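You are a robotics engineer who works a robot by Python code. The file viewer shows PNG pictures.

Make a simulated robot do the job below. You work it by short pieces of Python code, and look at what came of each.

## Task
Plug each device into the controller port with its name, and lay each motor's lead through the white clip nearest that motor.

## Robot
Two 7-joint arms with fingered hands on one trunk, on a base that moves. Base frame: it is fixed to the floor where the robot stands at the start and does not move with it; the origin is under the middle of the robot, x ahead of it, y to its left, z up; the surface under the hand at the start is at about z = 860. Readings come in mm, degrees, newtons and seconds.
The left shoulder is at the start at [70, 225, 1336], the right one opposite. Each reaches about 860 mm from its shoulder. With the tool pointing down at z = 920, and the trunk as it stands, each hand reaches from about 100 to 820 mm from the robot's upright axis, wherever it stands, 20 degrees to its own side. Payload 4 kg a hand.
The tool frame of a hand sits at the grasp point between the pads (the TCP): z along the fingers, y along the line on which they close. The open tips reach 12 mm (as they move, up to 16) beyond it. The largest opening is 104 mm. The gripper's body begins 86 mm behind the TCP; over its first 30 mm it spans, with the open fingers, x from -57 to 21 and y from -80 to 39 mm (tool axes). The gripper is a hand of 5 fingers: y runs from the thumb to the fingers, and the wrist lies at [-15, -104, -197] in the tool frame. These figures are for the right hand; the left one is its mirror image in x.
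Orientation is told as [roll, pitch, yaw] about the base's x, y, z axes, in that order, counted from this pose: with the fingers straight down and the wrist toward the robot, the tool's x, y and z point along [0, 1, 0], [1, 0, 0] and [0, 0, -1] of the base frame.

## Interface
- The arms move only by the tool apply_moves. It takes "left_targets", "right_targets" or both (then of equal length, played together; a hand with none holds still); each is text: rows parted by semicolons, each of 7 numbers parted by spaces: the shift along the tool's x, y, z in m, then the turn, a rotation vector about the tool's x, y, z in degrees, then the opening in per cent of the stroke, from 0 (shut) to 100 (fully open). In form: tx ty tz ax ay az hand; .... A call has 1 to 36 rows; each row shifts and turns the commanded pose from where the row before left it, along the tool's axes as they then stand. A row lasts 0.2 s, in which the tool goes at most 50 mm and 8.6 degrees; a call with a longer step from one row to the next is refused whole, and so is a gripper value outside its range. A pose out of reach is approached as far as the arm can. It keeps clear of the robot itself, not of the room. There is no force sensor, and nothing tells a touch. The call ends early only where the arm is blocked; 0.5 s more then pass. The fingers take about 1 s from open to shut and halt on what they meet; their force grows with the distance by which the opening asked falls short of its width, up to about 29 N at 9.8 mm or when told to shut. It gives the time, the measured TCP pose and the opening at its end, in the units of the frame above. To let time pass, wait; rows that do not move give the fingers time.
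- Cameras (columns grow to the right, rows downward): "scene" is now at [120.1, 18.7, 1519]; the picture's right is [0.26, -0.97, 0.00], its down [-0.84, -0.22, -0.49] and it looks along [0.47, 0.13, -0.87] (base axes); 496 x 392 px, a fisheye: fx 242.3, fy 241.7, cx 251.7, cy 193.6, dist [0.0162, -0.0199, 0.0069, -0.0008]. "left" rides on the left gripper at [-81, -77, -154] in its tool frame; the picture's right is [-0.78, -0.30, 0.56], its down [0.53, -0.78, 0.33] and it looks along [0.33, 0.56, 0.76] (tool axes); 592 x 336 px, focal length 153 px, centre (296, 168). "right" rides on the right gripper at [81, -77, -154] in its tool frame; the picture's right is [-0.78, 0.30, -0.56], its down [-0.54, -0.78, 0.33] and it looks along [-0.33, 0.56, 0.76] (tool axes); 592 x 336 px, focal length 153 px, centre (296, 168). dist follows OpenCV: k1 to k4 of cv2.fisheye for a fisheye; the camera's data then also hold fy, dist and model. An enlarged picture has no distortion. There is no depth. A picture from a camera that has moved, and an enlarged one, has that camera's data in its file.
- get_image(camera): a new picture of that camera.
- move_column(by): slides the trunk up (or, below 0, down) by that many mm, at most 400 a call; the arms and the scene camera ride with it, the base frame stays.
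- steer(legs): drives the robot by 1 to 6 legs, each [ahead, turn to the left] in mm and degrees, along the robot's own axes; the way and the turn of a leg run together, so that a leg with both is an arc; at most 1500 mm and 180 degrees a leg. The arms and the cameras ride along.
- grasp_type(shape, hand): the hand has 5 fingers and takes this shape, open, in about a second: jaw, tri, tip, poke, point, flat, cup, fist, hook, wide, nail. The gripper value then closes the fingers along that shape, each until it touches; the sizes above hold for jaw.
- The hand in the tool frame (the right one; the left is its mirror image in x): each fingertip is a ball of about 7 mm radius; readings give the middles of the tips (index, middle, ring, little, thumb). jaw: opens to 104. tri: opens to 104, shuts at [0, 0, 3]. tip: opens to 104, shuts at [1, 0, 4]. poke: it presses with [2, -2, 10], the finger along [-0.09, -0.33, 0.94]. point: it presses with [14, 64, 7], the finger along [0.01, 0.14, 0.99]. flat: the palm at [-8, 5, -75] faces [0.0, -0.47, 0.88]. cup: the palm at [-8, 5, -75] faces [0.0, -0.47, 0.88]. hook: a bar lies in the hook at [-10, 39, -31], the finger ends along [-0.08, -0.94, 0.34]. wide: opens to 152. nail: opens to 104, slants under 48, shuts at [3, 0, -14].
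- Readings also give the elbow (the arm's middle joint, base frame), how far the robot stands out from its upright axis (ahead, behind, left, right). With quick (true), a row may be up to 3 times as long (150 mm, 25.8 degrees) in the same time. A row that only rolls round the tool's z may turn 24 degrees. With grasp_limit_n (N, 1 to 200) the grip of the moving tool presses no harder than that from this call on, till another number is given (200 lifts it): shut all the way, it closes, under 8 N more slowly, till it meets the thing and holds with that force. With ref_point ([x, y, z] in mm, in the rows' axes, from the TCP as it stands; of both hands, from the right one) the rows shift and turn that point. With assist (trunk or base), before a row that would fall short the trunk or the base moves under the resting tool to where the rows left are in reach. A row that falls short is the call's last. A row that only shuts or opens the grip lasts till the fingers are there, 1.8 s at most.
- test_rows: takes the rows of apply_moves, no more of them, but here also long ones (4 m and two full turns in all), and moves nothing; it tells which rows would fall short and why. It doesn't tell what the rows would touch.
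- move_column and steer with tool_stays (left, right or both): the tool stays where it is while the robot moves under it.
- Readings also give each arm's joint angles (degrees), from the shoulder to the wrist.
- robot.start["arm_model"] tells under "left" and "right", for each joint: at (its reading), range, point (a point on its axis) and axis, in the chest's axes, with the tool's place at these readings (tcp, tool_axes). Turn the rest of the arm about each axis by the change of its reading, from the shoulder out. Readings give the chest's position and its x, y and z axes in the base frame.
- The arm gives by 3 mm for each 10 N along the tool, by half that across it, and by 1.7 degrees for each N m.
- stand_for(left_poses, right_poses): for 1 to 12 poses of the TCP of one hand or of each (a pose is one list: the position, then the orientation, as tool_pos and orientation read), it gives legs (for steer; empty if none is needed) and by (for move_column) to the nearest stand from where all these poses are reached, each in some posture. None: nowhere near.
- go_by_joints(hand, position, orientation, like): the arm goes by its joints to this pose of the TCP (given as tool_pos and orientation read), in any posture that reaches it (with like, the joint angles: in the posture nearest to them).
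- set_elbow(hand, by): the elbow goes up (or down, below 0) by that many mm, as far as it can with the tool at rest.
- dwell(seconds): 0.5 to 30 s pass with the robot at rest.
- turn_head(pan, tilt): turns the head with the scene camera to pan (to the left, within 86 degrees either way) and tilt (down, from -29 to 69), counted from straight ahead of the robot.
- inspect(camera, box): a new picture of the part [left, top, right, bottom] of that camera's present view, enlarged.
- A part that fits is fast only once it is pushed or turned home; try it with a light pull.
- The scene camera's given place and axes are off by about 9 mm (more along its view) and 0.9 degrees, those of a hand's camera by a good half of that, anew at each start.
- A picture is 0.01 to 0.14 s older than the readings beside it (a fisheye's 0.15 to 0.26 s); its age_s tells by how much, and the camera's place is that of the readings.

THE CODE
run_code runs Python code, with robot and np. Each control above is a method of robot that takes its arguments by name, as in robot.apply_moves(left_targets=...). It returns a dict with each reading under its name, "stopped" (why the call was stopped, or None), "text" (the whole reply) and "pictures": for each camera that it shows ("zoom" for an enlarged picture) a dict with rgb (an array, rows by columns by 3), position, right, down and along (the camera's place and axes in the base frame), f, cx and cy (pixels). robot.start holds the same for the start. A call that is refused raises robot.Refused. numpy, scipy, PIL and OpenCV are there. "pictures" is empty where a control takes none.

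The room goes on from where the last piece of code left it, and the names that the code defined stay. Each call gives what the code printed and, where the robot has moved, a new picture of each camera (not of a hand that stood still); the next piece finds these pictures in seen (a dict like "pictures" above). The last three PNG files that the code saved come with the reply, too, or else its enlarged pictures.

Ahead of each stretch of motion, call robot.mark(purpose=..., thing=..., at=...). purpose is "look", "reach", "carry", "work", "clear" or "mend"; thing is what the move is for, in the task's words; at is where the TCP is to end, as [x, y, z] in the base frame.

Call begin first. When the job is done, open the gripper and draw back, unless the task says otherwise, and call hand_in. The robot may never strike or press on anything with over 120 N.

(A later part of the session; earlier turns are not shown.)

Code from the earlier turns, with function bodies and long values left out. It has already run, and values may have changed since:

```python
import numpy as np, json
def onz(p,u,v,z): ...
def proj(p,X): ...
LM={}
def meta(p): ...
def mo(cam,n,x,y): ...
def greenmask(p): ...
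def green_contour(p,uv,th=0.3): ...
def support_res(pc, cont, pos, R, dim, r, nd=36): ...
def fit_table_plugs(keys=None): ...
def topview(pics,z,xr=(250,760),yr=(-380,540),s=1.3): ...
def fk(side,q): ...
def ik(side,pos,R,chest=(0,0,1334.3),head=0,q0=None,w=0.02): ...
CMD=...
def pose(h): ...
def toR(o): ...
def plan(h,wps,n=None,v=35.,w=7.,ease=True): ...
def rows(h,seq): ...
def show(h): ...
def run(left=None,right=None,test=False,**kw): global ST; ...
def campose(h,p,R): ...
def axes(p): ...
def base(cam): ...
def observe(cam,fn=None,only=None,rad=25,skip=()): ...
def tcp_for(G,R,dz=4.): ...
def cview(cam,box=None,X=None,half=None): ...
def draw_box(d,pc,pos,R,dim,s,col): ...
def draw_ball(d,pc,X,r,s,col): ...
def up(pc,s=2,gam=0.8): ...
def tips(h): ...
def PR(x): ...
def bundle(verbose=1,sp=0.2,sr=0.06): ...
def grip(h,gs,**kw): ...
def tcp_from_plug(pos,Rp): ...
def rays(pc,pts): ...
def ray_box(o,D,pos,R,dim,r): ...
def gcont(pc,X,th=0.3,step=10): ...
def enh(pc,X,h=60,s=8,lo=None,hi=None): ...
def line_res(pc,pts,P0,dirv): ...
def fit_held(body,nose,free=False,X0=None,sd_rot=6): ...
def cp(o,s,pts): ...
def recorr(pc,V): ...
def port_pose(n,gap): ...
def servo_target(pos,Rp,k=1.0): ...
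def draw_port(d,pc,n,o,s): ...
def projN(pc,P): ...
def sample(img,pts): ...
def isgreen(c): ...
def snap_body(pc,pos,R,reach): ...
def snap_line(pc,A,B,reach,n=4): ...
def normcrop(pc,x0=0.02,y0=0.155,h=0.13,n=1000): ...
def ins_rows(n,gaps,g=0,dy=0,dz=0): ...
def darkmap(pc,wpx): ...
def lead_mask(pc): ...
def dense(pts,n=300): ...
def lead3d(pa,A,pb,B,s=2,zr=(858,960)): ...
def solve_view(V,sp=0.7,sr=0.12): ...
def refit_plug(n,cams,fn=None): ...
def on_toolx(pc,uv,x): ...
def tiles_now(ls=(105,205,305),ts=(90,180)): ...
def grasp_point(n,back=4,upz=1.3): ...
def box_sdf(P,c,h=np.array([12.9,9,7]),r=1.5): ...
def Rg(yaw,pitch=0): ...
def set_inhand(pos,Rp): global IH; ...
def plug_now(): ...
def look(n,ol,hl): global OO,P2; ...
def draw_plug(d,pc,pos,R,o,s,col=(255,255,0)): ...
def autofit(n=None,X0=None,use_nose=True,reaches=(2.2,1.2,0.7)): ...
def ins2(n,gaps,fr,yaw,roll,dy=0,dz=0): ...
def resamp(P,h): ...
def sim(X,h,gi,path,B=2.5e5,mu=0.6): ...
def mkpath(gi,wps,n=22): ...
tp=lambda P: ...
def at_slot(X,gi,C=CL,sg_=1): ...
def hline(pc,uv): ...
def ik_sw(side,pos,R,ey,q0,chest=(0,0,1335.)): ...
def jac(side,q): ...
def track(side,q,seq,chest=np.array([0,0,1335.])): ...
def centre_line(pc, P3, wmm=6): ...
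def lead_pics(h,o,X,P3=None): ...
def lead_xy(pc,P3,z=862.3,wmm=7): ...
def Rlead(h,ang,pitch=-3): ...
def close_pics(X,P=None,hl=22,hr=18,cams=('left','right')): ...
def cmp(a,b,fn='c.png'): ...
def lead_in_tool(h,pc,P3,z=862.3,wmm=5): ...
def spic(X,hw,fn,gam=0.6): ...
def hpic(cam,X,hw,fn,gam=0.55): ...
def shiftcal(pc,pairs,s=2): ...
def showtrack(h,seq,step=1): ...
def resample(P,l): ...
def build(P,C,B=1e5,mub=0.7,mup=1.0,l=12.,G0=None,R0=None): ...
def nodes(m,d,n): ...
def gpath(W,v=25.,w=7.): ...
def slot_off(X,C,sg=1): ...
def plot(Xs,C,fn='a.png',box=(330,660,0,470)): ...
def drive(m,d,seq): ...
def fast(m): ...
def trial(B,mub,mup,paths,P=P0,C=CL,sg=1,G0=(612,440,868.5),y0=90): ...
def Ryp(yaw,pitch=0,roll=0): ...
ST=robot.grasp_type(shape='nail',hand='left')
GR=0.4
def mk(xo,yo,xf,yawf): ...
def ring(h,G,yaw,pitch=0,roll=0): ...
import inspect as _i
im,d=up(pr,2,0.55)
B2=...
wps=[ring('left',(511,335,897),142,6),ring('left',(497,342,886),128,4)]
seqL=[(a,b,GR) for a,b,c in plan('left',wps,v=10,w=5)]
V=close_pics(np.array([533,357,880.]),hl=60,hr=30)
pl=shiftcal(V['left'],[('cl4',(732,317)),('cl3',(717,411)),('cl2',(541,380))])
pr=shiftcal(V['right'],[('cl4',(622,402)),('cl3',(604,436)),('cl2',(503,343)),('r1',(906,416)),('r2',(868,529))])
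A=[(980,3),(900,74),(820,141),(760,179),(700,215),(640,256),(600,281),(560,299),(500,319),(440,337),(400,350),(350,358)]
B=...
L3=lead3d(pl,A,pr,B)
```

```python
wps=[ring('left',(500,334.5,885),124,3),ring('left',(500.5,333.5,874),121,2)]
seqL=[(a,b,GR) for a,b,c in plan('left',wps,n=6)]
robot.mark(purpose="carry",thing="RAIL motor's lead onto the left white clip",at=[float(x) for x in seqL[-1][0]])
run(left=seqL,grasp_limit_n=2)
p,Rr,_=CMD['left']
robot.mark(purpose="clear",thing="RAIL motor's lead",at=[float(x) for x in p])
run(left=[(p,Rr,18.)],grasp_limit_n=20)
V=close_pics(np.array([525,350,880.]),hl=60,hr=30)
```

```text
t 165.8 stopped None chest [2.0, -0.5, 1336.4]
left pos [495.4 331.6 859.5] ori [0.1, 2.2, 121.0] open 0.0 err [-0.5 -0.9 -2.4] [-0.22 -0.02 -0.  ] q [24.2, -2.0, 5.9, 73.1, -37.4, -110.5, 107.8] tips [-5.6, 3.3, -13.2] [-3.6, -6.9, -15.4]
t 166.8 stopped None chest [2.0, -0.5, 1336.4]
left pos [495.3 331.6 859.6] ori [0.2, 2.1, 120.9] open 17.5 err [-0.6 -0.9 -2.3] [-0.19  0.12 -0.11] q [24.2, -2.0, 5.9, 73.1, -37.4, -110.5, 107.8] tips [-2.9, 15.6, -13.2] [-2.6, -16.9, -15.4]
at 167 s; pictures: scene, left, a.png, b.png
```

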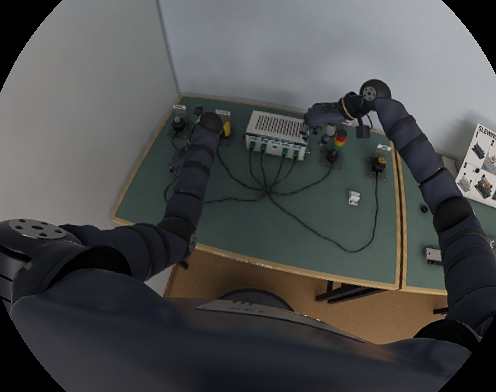

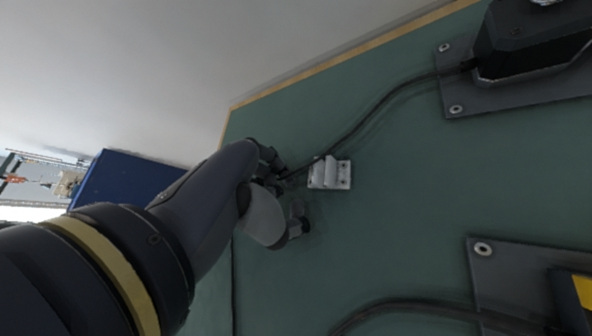

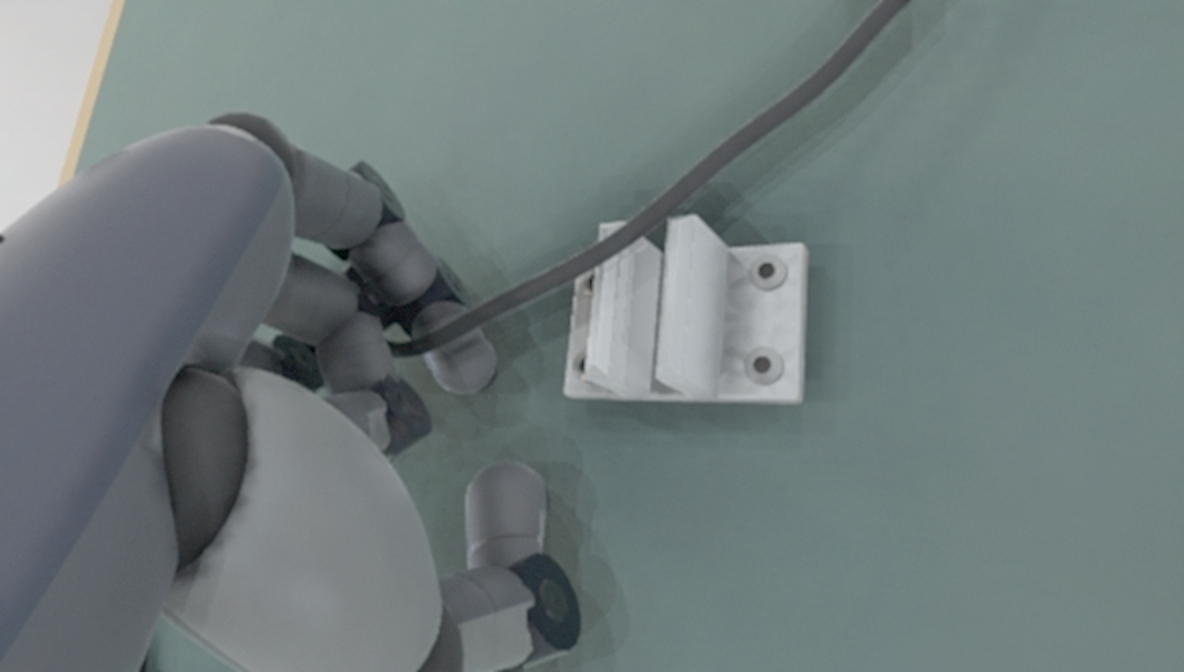

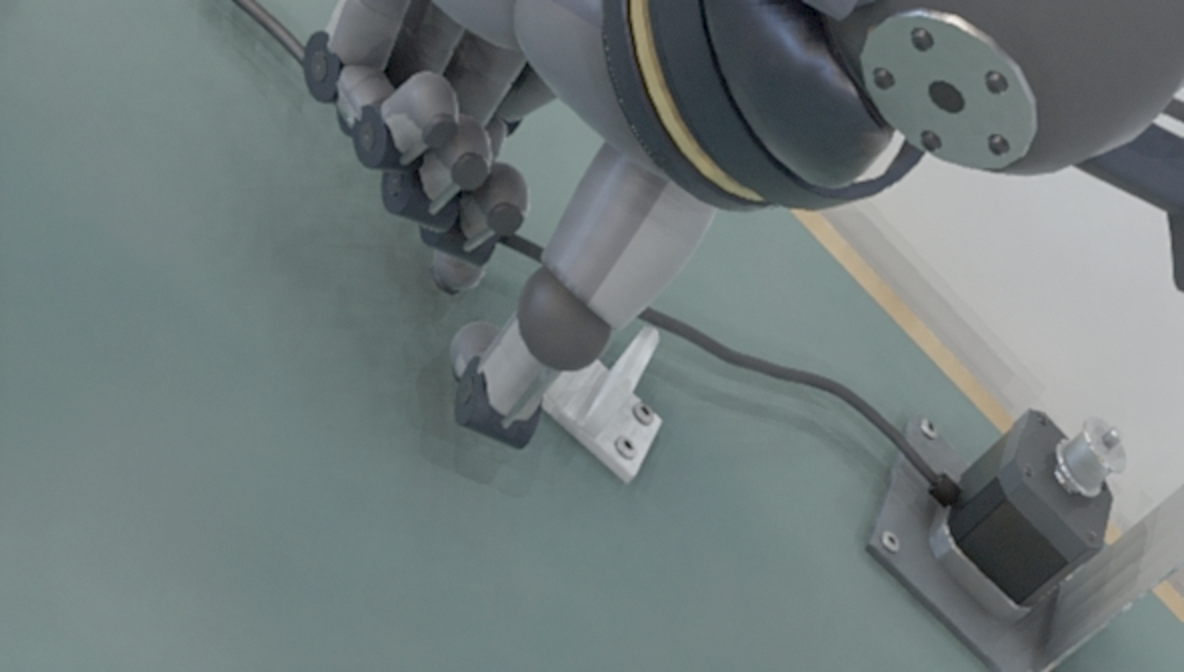

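```python
pl=shiftcal(V['left'],[('cl4',(767,271)),('cl3',(762,365))])
pr=shiftcal(V['right'],[('cl4',(644,413)),('cl3',(626,447)),('r1',(928,428)),('r2',(890,540))])
A=[(893,3),(850,50),(820,81),(780,112),(730,150),(690,184),(660,210),(630,234),(600,254),(560,276),(520,295),(480,315),(450,331),(420,346),(395,350)]
B=[(935,481),(900,442),(870,413),(845,393),(820,381),(780,372),(740,360),(710,345),(680,328),(645,314),(595,286),(545,254),(505,239),(470,225)]
L3=lead3d(pl,A,pr,B);print(L3.round(1))
V2=close_pics(np.array([528,362,880.]),hl=24,hr=14)
```

```text
shift [[4.0, -1.6], [3.7, -1.6]]
shift [[-6.4, -0.8], [-6.8, -0.7], [-6.7, -1.2], [-6.4, -1.6]]
[[574.2 412.3 875.    0.3]
 [567.8 402.3 878.2   0.1]
 [563.4 395.8 880.5   0.3]
 [556.9 390.4 881.5   0.1]
 [549.1 383.  884.    0.2]
 [542.6 376.7 885.2   0.2]
 [537.5 372.  885.8   0.1]
 [532.2 367.7 886.2   0.3]
 [526.9 363.9 887.    0.1]
 [519.  360.1 887.2   0.3]
 [511.1 356.5 888.    0.1]
 [501.2 353.3 886.5   0.1]
 [491.4 351.1 883.    0.2]
 [485.4 347.6 884.5   3.8]
 [483.5 345.5 889.8  12.7]]
at 167 s; pictures: a.png, b.png
```

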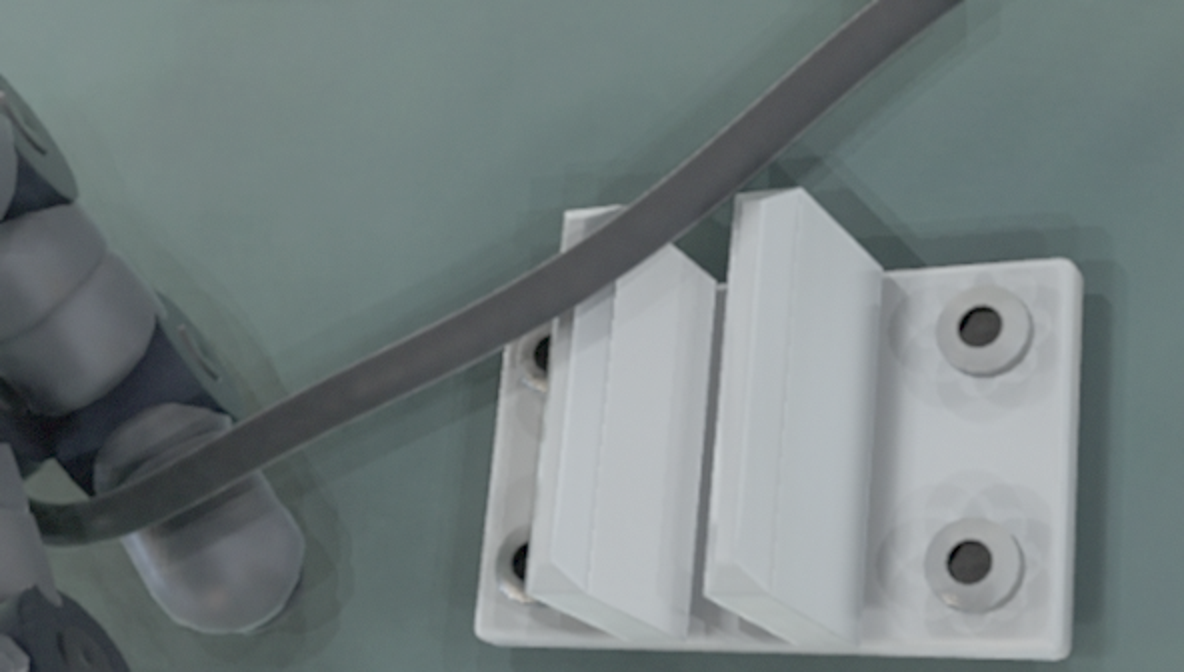

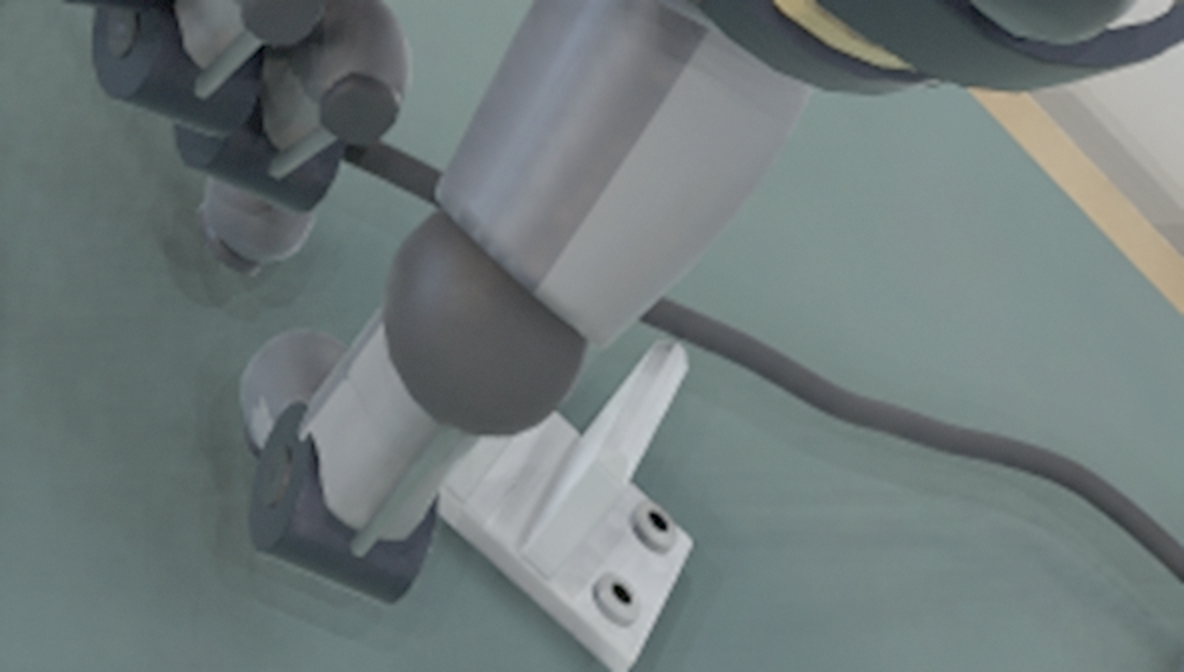

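```python
def itip(o,h='left'):
    k=np.clip((o-46)/54,0,1); s=-1 if h=='left' else 1
    return np.array([s*(2.9+3*k),6.6+0.524*o,-13.2+16.2*k])
p,Rr,_=CMD['left']
T0=p+Rr@itip(18.)
print(T0)
T1=T0+np.array([1.0,-1.6,2.5])
seqL=[]
for o in (26,36,46,56,66,76,86,94,100,100):
    k=(o-18)/82; R_=Ryp(121-3*k,2)
    seqL.append((T0+(T1-T0)*min(1,k*2)-R_@itip(o),R_,float(o)))
showtrack('left',seqL,3);run(left=seqL,test=True)
```

```text
[489.86679527 348.09005802 874.57136237]
0 [498. 329. 863.] [  25.   -2.    5.   73.  -38. -111.  108.] el [ 226.  214. 1044.] wr [ 535.  237. 1063.]
3 [506. 313. 868.] [  26.   -3.    4.   72.  -38. -111.  108.] el [ 231.  207. 1047.] wr [ 541.  221. 1069.]
6 [511. 299. 878.] [  27.   -5.    3.   72.  -39. -113.  108.] el [ 235.  200. 1050.] wr [ 544.  206. 1078.]
9 [513. 292. 882.] [  27.   -5.    2.   73.  -39. -113.  107.] el [ 237.  197. 1051.] wr [ 546.  199. 1083.]
every row is in reach
left fingertips at the last pose, as now bent (base frame): [[508.0, 307.0, 892.0], [507.0, 285.0, 927.0], [494.0, 275.0, 936.0], [484.0, 269.0, 942.0], [524.0, 278.0, 896.0]]
at 167 s; pictures: scene
```

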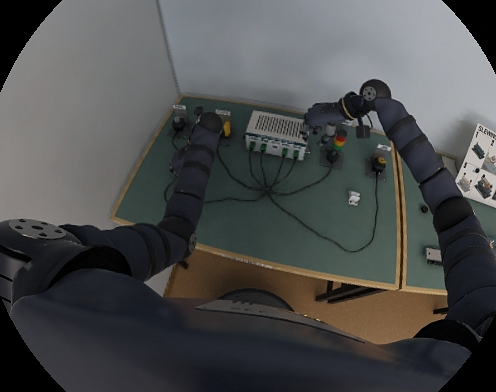

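```python
robot.mark(purpose="clear",thing="RAIL motor's lead, tipped off the index finger onto the clip",at=[float(x) for x in seqL[-1][0]])
run(left=seqL[:4],grasp_limit_n=20)
print(itip(56.))
V=close_pics(np.array([520,350,880.]),hl=50,hr=26)
```

```text
t 168.1 stopped None chest [1.3, 0.2, 1335.6]
left pos [505.4 312.6 865.6] ori [0.1, 2.1, 119.7] open 56.8 err [-0.3 -0.8 -2.3] [-0.14  0.04  0.09] q [25.7, -1.8, 2.0, 71.8, -35.4, -112.3, 109.7] tips [0.3, 36.3, -6.1] [0.2, -36.8, -8.1]
[ -3.45555556  35.944      -10.2       ]
at 168 s; pictures: scene, left, a.png, b.png
```

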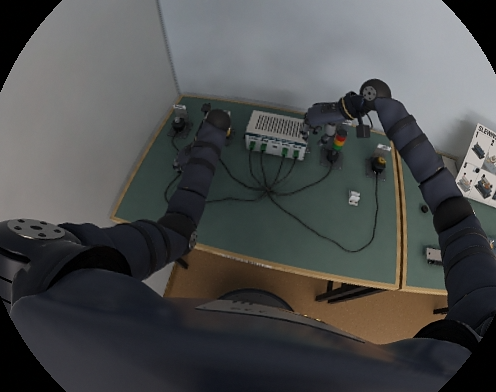

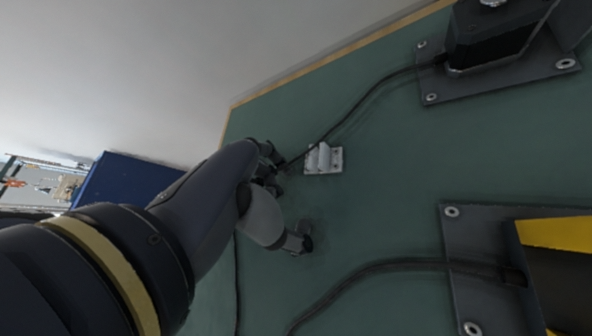

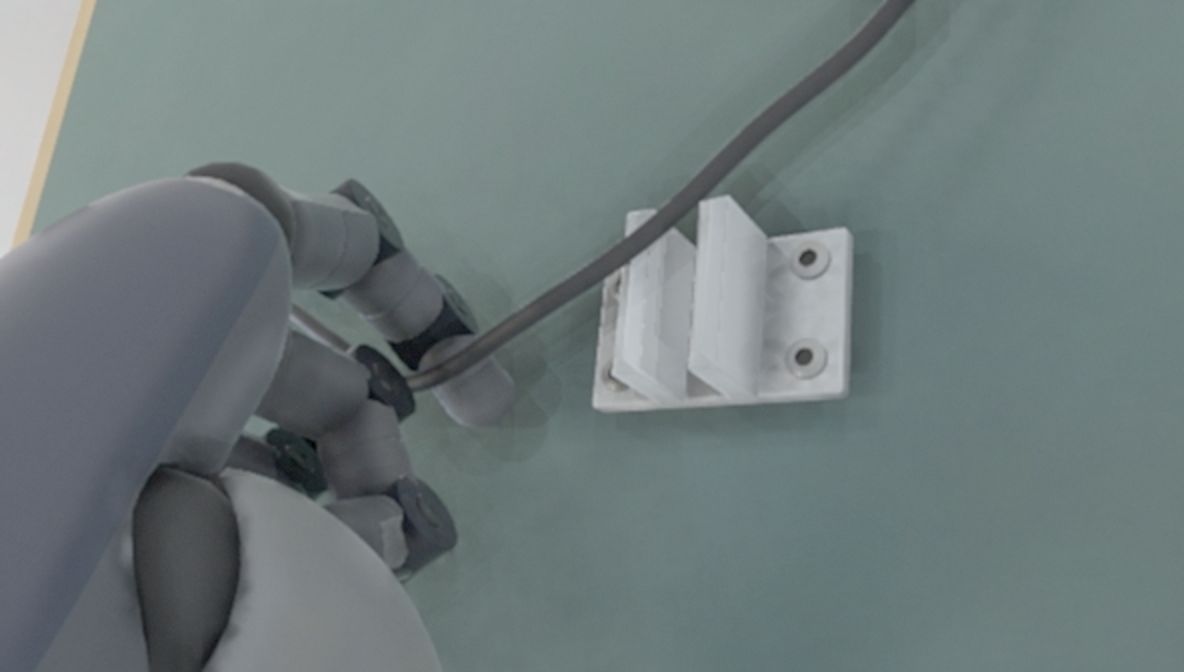

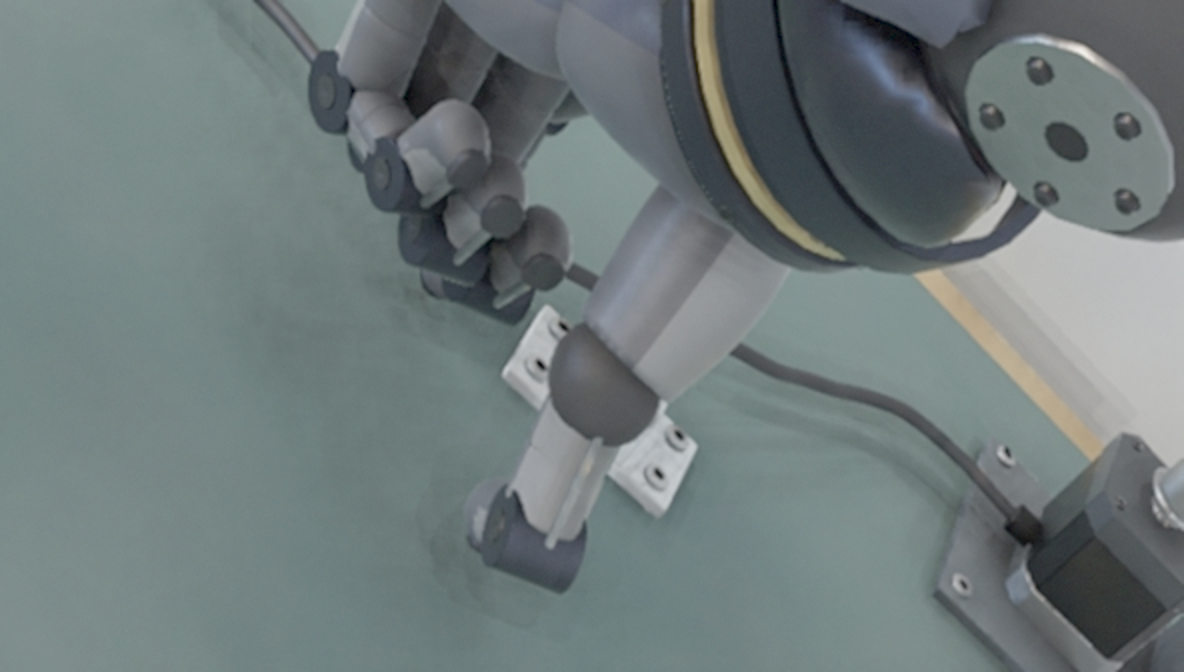

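```python
def itip(o,h='left'):
    k=np.clip((o-46)/24,0,1); s=-1 if h=='left' else 1
    return np.array([0.,6.6+0.524*o,-13.2+16.2*k])
p,Rr,_=CMD['left']
T0=p+Rr@np.array([0.3,36.0,-6.3]);print(T0)
T1=T0+np.array([4.5,-7,2.5])
seqL=[]
for o in (63,70,77,84,90,90):
    k=(o-56)/34; R_=Ryp(119.6-2*k,2)
    seqL.append((T0+(T1-T0)*np.array([k,k,min(1,3*k)])-R_@itip(o),R_,float(o)))
robot.mark(purpose="clear",thing="RAIL motor's lead, tipped off the index finger onto the clip",at=[float(x) for x in seqL[-1][0]])
run(left=seqL,grasp_limit_n=20)
V=close_pics(np.array([520,350,880.]),hl=45,hr=26)
```

```text
[487.56810137 344.68187262 872.98885694]
t 169.5 stopped None chest [1.3, 0.1, 1335.3]
left pos [518.2 288.7 876.8] ori [0.1, 1.8, 117.8] open 95.8 err [ 1.3 -1.5 -3.6] [0.13 0.18 0.2 ] q [27.7, -1.7, -2.9, 70.7, -32.9, -114.6, 111.4] tips [0.5, 53.0, 4.1] [1.8, -53.7, 2.6]
at 170 s; pictures: scene, left, a.png, b.png
```

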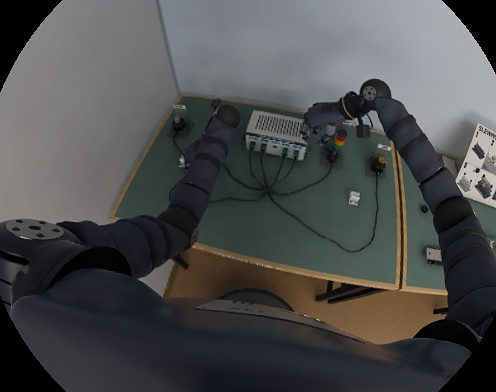

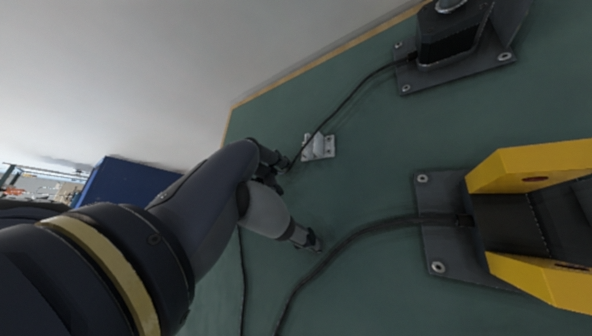

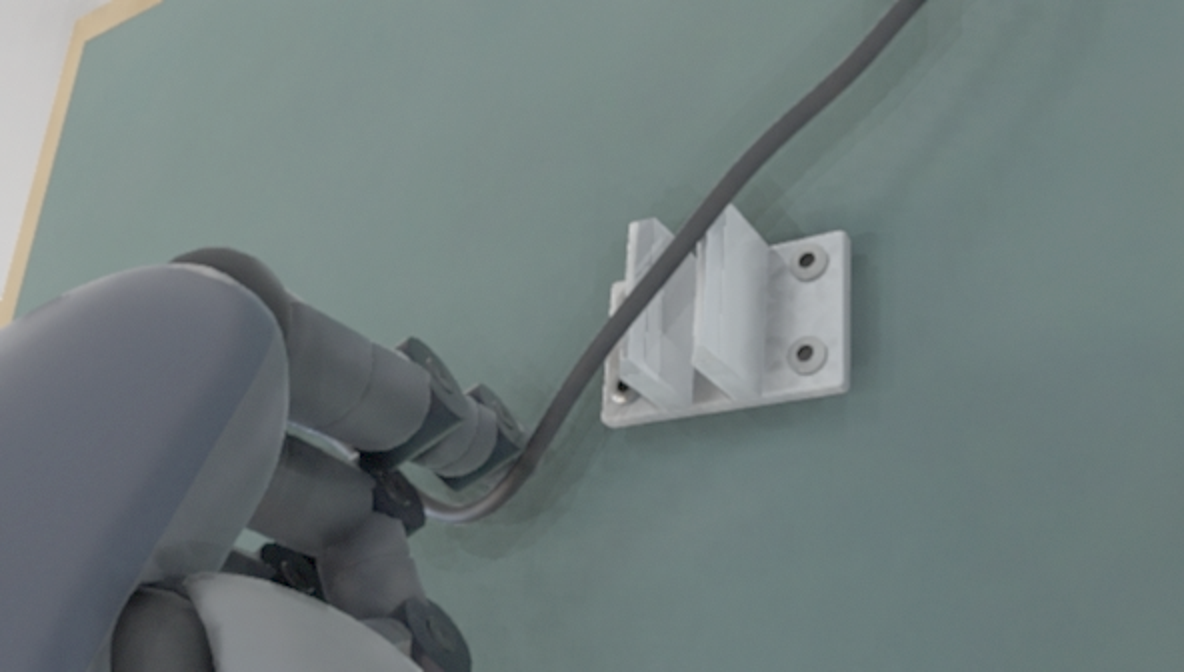

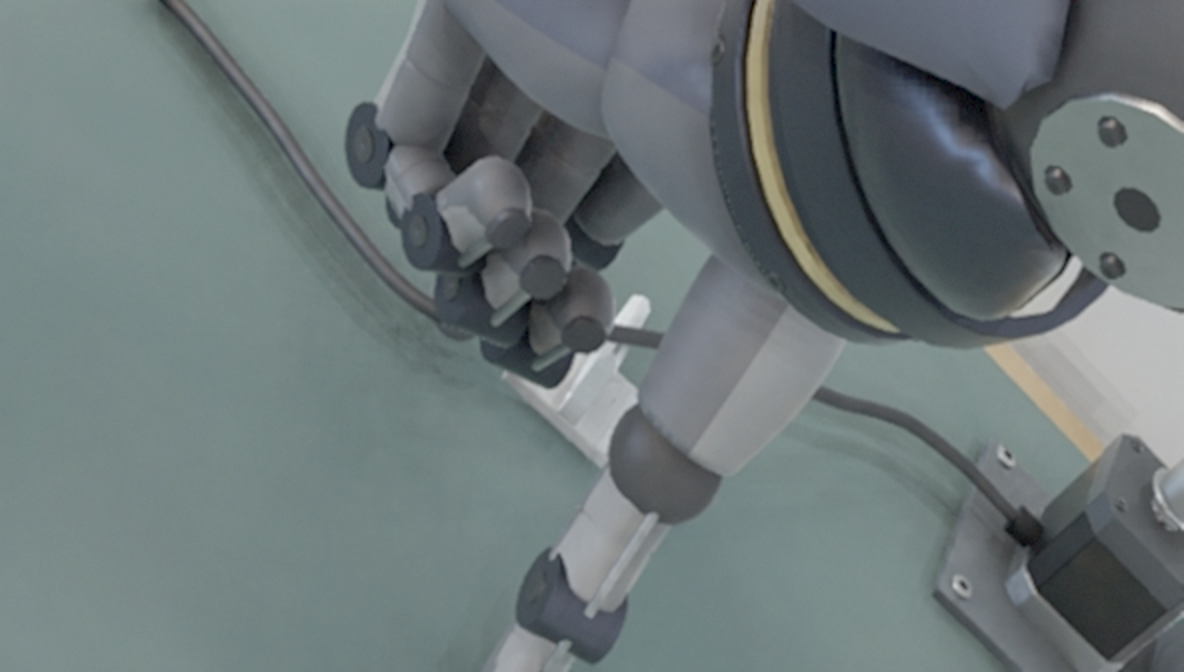

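```python
pl=shiftcal(V['left'],[('cl4',(807,261)),('cl3',(805,354))])
pr=shiftcal(V['right'],[('r1',(1006,456)),('r2',(962,586))])
A=[(912,3),(860,60),(820,96),(780,131),(745,168),(715,203),(690,236),(660,272),(630,310),(600,347),(570,390),(545,432),(520,472),(490,502),(460,513)]
B=[(1015,518),(980,476),(950,448),(920,426),(890,414),(850,404),(820,394),(740,362),(660,340),(610,333),(520,330),(435,311),(400,285),(360,240)]
L3=lead3d(pl,A,pr,B);print(L3.round(1))
print(np.array([onz(pl,a[0]/2,a[1]/2,886.3) for a in A[4:9]]).round(1))
V2=close_pics(np.array([530,358,882.]),hl=20,hr=60)
```

```text
shift [[5.1, 0.4], [5.1, 0.4]]
shift [[-7.2, -1.2], [-7.0, -1.3]]
[[574.5 400.5 881.2   0.2]
 [567.2 389.3 885.    0.1]
 [560.3 384.9 884.8   0.2]
 [553.2 380.7 884.2   0.2]
 [547.2 375.2 884.5   0.1]
 [542.8 368.6 886.2   0.1]
 [540.5 360.9 890.    0.2]
 [535.9 354.8 891.    0.1]
 [531.9 347.8 893.    0.2]
 [517.4 349.9 879.2   0.1]
 [522.2 334.9 894.    0. ]
 [527.1 322.5 906.2   0.1]
 [528.7 313.7 913.2   0.1]
 [495.9 323.  878.8   0.1]
 [484.8 323.4 873.8   0.3]]
[[548.1 373.8 886.3]
 [542.8 368.6 886.3]
 [538.4 363.4 886.3]
 [533.1 357.8 886.3]
 [527.7 351.8 886.3]]
at 170 s; pictures: a.png, b.png
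```

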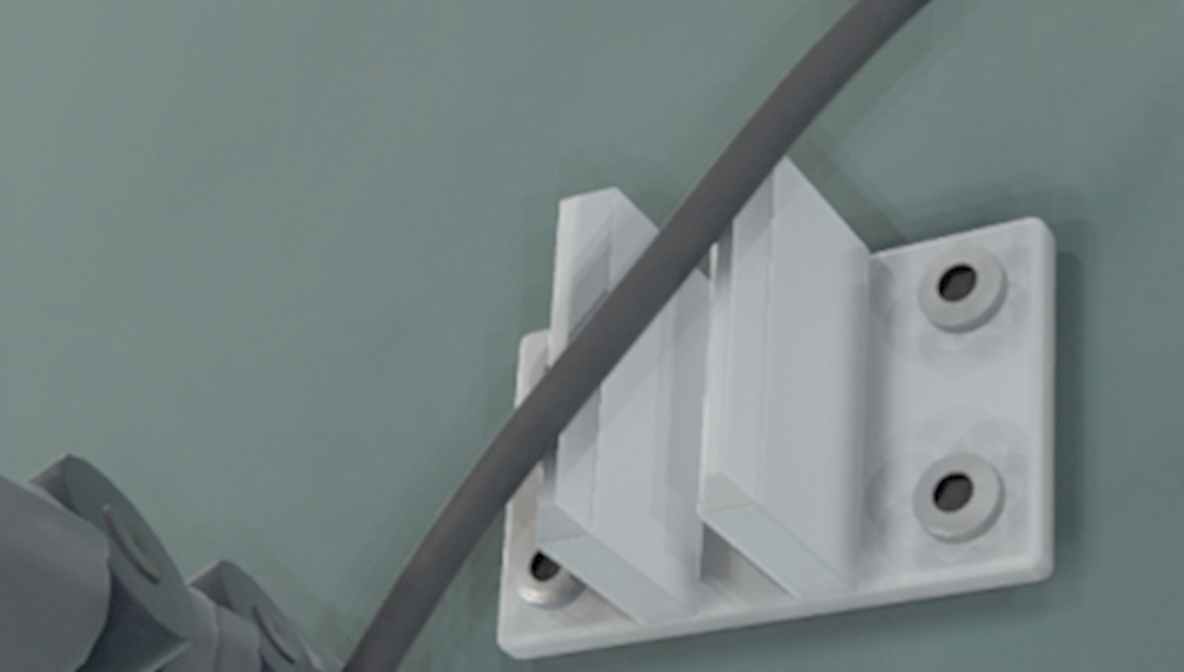

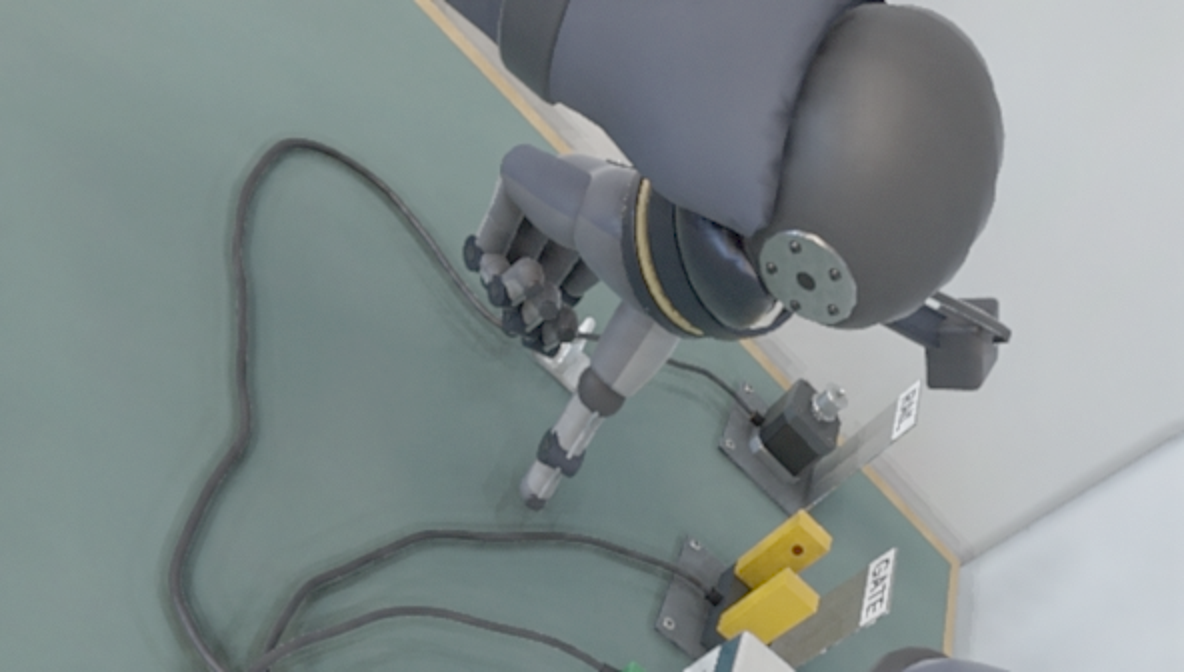

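```python
p,Rr,_=CMD['left']
wps=[(p+[-4,17,0.5],Rr,90.),(p+[-5,24,28],Ryp(114,2),86.),((523,340,912),Ryp(70),76.),((533,357,909),Ryp(22),72.)]
CMDs=dict(CMD)
s1=plan('left',wps[:1],n=3,ease=False)
CMD['left']=list(s1[-1]); s2=plan('left',wps[1:],v=14,w=8.0,ease=False); CMD.update(CMDs)
seqL=s1+s2;print(len(seqL))
showtrack('left',seqL,2);run(left=seqL,test=True)
```

```text
17
0 [516. 296. 881.] [  27.   -1.   -3.   72.  -33. -115.  111.] el [ 239.  218. 1051.] wr [ 547.  202. 1081.]
2 [513. 307. 881.] [  27.    0.   -2.   73.  -32. -115.  110.] el [ 236.  225. 1049.] wr [ 545.  214. 1082.]
4 [512. 314. 908.] [  26.    2.   -3.   79.  -32. -118.  104.] el [ 234.  234. 1048.] wr [ 538.  219. 1109.]
6 [514. 323. 911.] [  23.    6.   -7.   85.  -29. -113.   93.] el [ 214.  256. 1039.] wr [ 515.  222. 1110.]
8 [519. 332. 912.] [  19.   11.  -10.   91.  -24. -106.   83.] el [ 195.  282. 1035.] wr [ 492.  232. 1110.]
10 [523. 341. 912.] [ 16.  16. -11.  95. -18. -99.  73.] el [ 176.  311. 1034.] wr [ 471.  249. 1109.]
12 [527. 347. 912.] [ 13.  21. -12.  99. -10. -90.  62.] el [ 157.  341. 1038.] wr [ 452.  273. 1109.]
14 [530. 353. 911.] [ 10.  27. -11. 101.   0. -81.  51.] el [ 142.  372. 1048.] wr [ 438.  301. 1108.]
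16 [533. 357. 909.] [  9.  33. -11. 100.  12. -72.  39.] el [ 131.  402. 1063.] wr [ 430.  332. 1106.]
every row is in reach
left fingertips at the last pose, as now bent (base frame): [[582.0, 376.0, 902.0], [526.0, 362.0, 954.0], [517.0, 377.0, 963.0], [512.0, 387.0, 969.0], [483.0, 337.0, 904.0]]
at 170 s; pictures: scene
```

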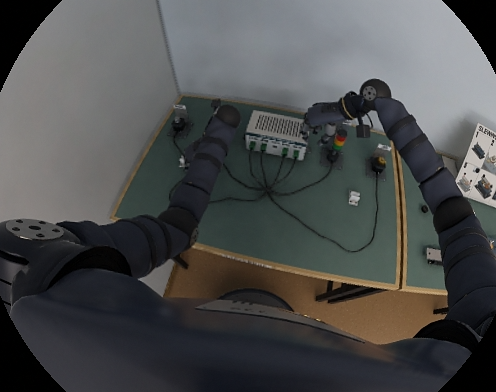

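```python
wps=[(p+[-4,17,0.5],Rr,90.),(p+[-6,26,32],Ryp(112,6),86.),((523,340,914),Ryp(70,2),76.),((533,357,909),Ryp(22),72.)]
CMDs=dict(CMD)
s1=plan('left',wps[:1],n=3,ease=False)
CMD['left']=list(s1[-1]); s2=plan('left',wps[1:],v=14,w=8.0,ease=False); CMD.update(CMDs)
seqL=s1+s2
robot.mark(purpose="reach",thing="RAIL motor's lead on the left white clip",at=[533,357,909])
run(left=seqL,grasp_limit_n=20)
print(ST['left_elbow'])
V=close_pics(np.array([533,357,882.]),hl=45,hr=30)
```

```text
t 173.4 stopped None chest [1.0, 0.7, 1335.4]
left pos [532.9 355.8 906.5] ori [0.1, 0.2, 22.0] open 76.6 err [-0.1 -1.2 -2.5] [ 0.02  0.22 -0.  ] q [7.8, 29.1, -7.4, 100.5, 10.0, -72.5, 34.6] tips [0.4, 44.4, 4.2] [-0.2, -45.2, 3.5]
[128.7, 384.2, 1051.6]
at 173 s; pictures: scene, left, a.png, b.png
```

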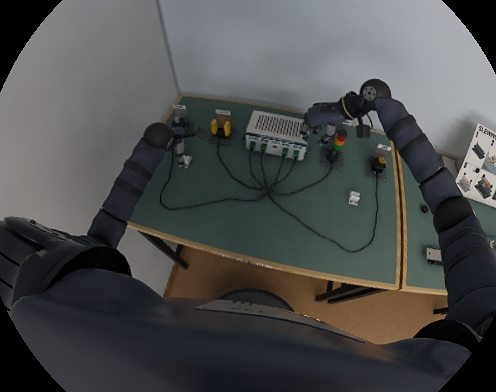

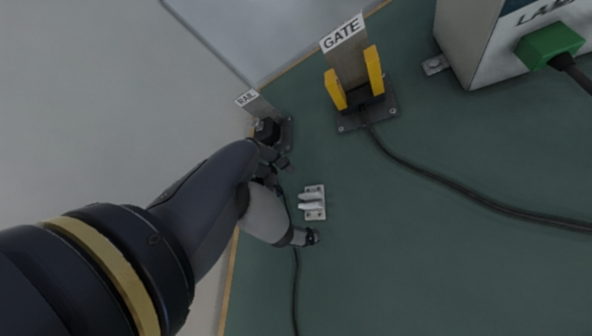

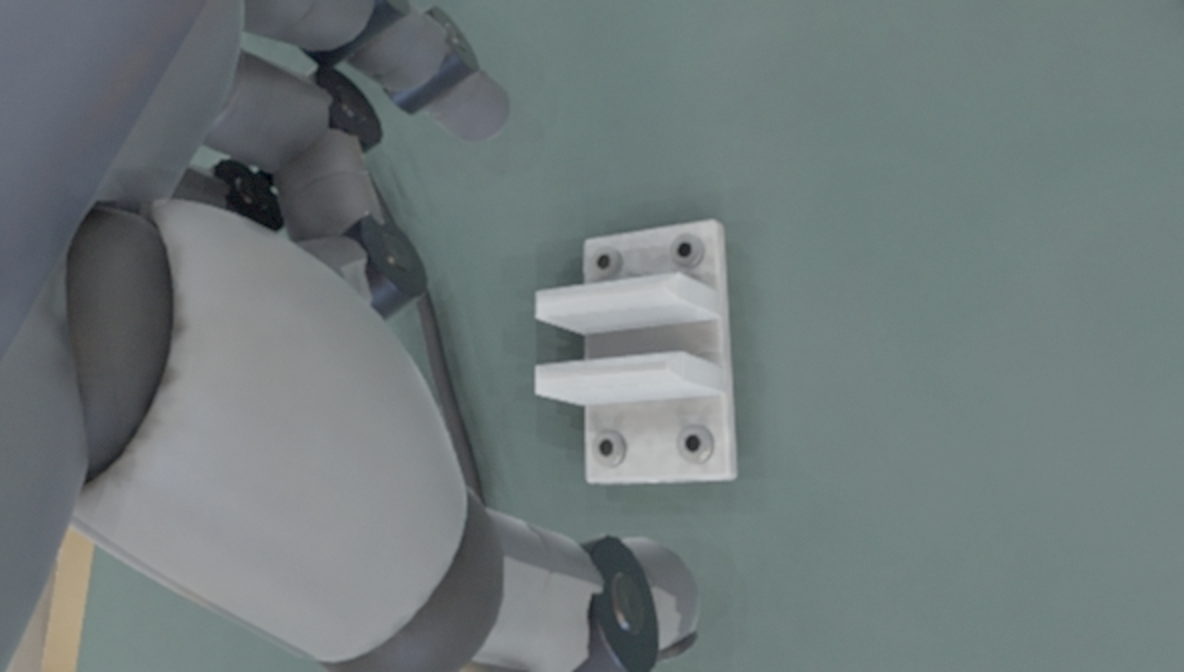

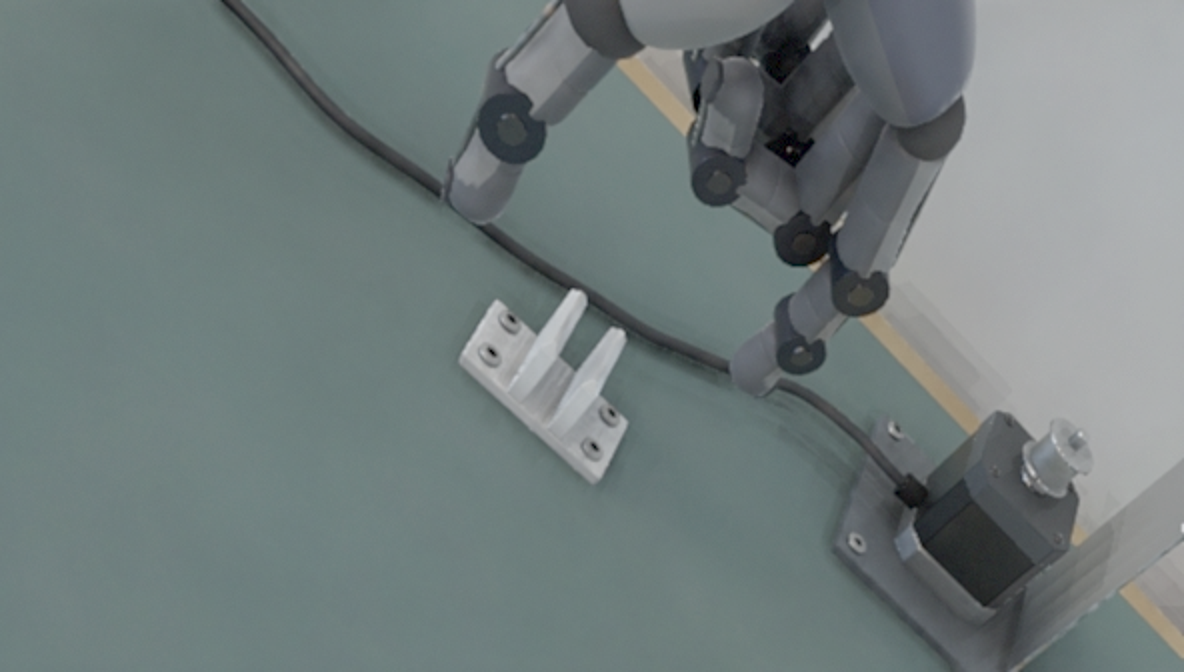

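```python
pr=shiftcal(V['right'],[('r1',(895,429)),('r2',(856,543)),('cl1',(510,321)),('cl2',(490,354)),('cl3',(592,447)),('cl4',(610,414))])
ps=spic(np.array([520,390,870.]),45,'c.png')
V3=close_pics(np.array([520,390,870.]),hl=80,hr=55)
```

```text
shift [[-6.3, -1.2], [-6.6, -0.6], [-7.3, -1.2], [-7.4, -1.3], [-6.9, -1.4], [-6.6, -1.0]]
at 173 s; pictures: c.png, a.png, b.png
```

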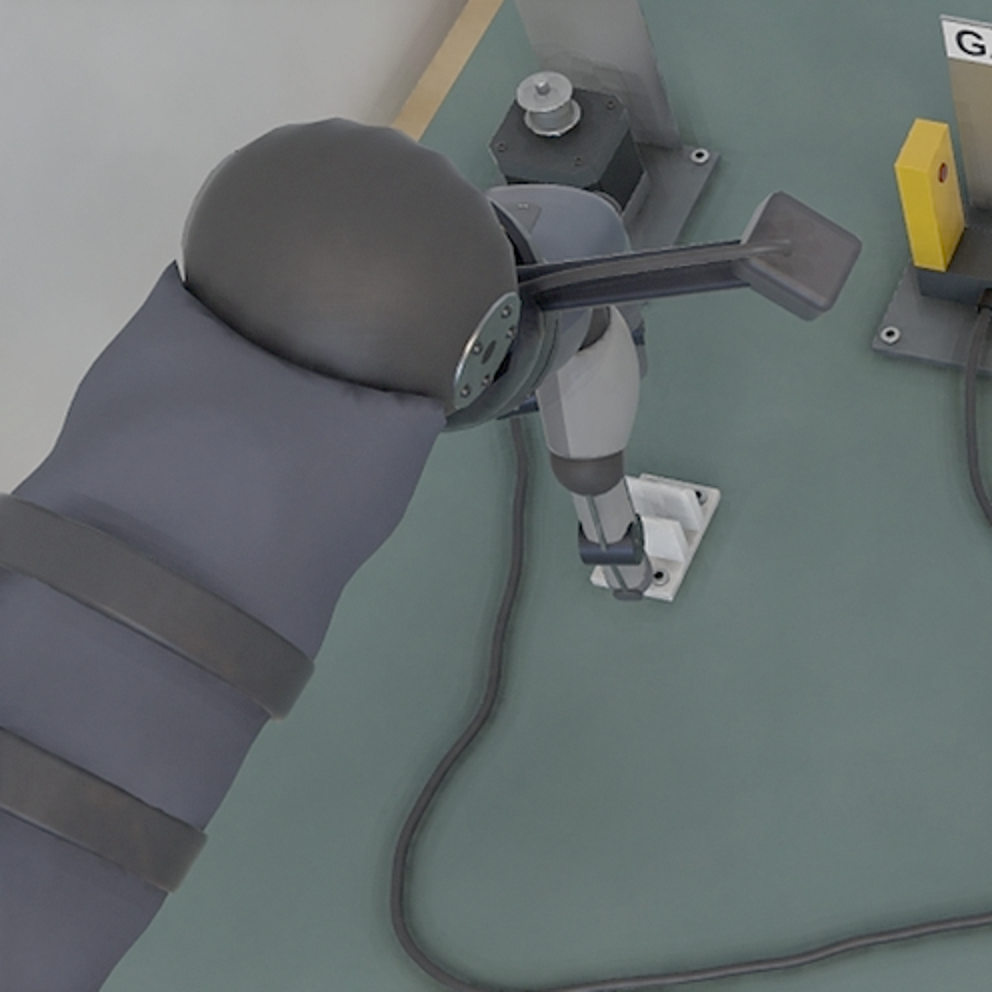

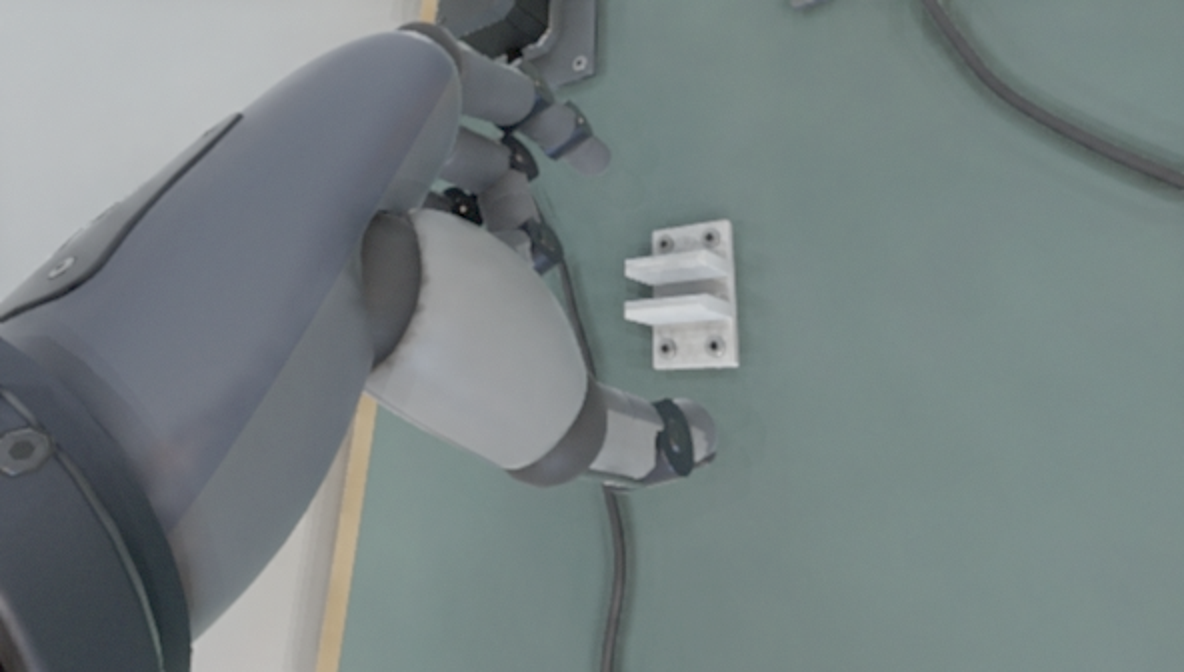

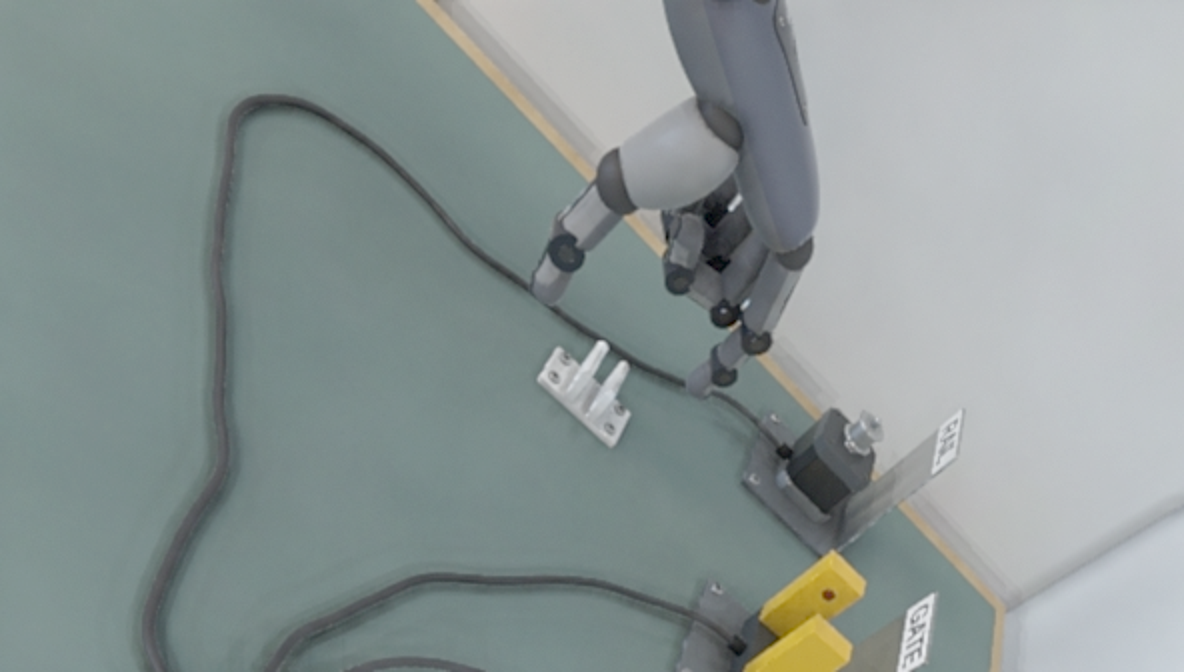

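```python
prw=shiftcal(V3['right'],[('r1',(774,417)),('r2',(754,480)),('cl1',(566,357)),('cl2',(555,375)),('cl3',(610,428)),('cl4',(621,409)),('g1',(716,588))])
pss=shiftcal(ps,[('cl2',(659,577)),('cl3',(701,496)),('r3',(700,156)),('g1',(890,334))])
As=[(517,425),(522,470),(520,520),(515,570),(503,620),(496,665),(485,710),(460,745),(432,787),(410,825),(399,870),(398,915),(412,950),(445,978),(560,990),(680,978),(800,959),(880,937),(985,920)]
Bz=[(900,480),(870,445),(840,417),(810,397),(785,385),(728,367),(690,352),(650,335),(620,314),(580,290),(530,260),(490,230),(440,188),(400,162),(350,127),(310,88),(270,40),(230,2)]
Bw=[(778,445),(750,416),(718,394),(685,383),(640,366),(600,342),(555,310),(528,287),(480,255),(455,230),(425,195),(385,157),(345,127),(305,105),(270,100),(245,106),(234,125),(227,180),(218,250),(221,320),(219,400),(223,460),(212,495),(185,535),(160,585),(151,630),(158,670)]
print(lead3d(pss,As[:7],pr,Bz,zr=(850,900)).round(1))
print(lead3d(pss,As,prw,Bw,zr=(850,900)).round(1))
print(np.array([onz(prw,b[0]/2,b[1]/2,862.3) for b in Bw]).round(0))
```

```text
shift [[-4.2, -0.8], [-3.7, -0.1], [-3.8, -1.4], [-3.9, -1.4], [-3.9, -0.3], [-3.1, -0.6], [-4.0, -0.6]]
shift [[-0.1, 0.8], [2.1, 0.1], [-0.2, 0.0], [-0.3, -0.2]]
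[[566.2 424.6 864.    0.4]
 [548.2 415.1 863.    0.3]
 [527.2 406.6 863.2   0.2]
 [507.2 400.  862.2   0.1]
 [485.9 394.8 863.2   0.4]
 [468.1 389.5 863.2   0.3]
 [450.6 385.9 862.8   0.2]]
[[566.5 424.9 863.5   0.7]
 [549.  415.9 861.8   0.1]
 [528.7 408.1 860.8   0.7]
 [507.9 400.8 861.    0.6]
 [486.3 395.3 862.5   0.3]
 [468.1 389.5 863.2   0.8]
 [451.1 386.5 861.8   0.2]
 [436.7 389.4 860.8   0.5]
 [418.4 390.6 862.5   0.3]
 [403.5 391.7 862.    0.1]
 [387.1 387.9 862.    0.6]
 [371.3 380.3 863.5   0.4]
 [361.1 371.  862.8   0.9]
 [354.6 356.6 862.8   1. ]
 [358.5 318.1 866.2   0.2]
 [373.2 284.8 862.5   0.3]
 [389.2 250.5 862.    0.1]
 [400.8 226.8 867.    0.3]
 [416.8 197.6 862.8   0.3]]
[[649. 462. 862.]
 [624. 463. 862.]
 [599. 454. 862.]
 [578. 437. 862.]
 [551. 416. 862.]
 [526. 405. 862.]
 [499. 397. 862.]
 [482. 395. 862.]
 [456. 386. 862.]
 [441. 387. 862.]
 [422. 391. 862.]
 [400. 391. 862.]
 [381. 386. 862.]
 [365. 376. 862.]
 [355. 361. 862.]
 [352. 345. 862.]
 [355. 329. 862.]
 [368. 298. 862.]
 [383. 261. 862.]
 [401. 230. 862.]
 [418. 195. 862.]
 [432. 172. 862.]
 [436. 155. 862.]
 [438. 133. 862.]
 [442. 109. 862.]
 [448.  92. 862.]
 [457.  80. 862.]]
at 173 s; pictures: none, as the robot has not moved
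```

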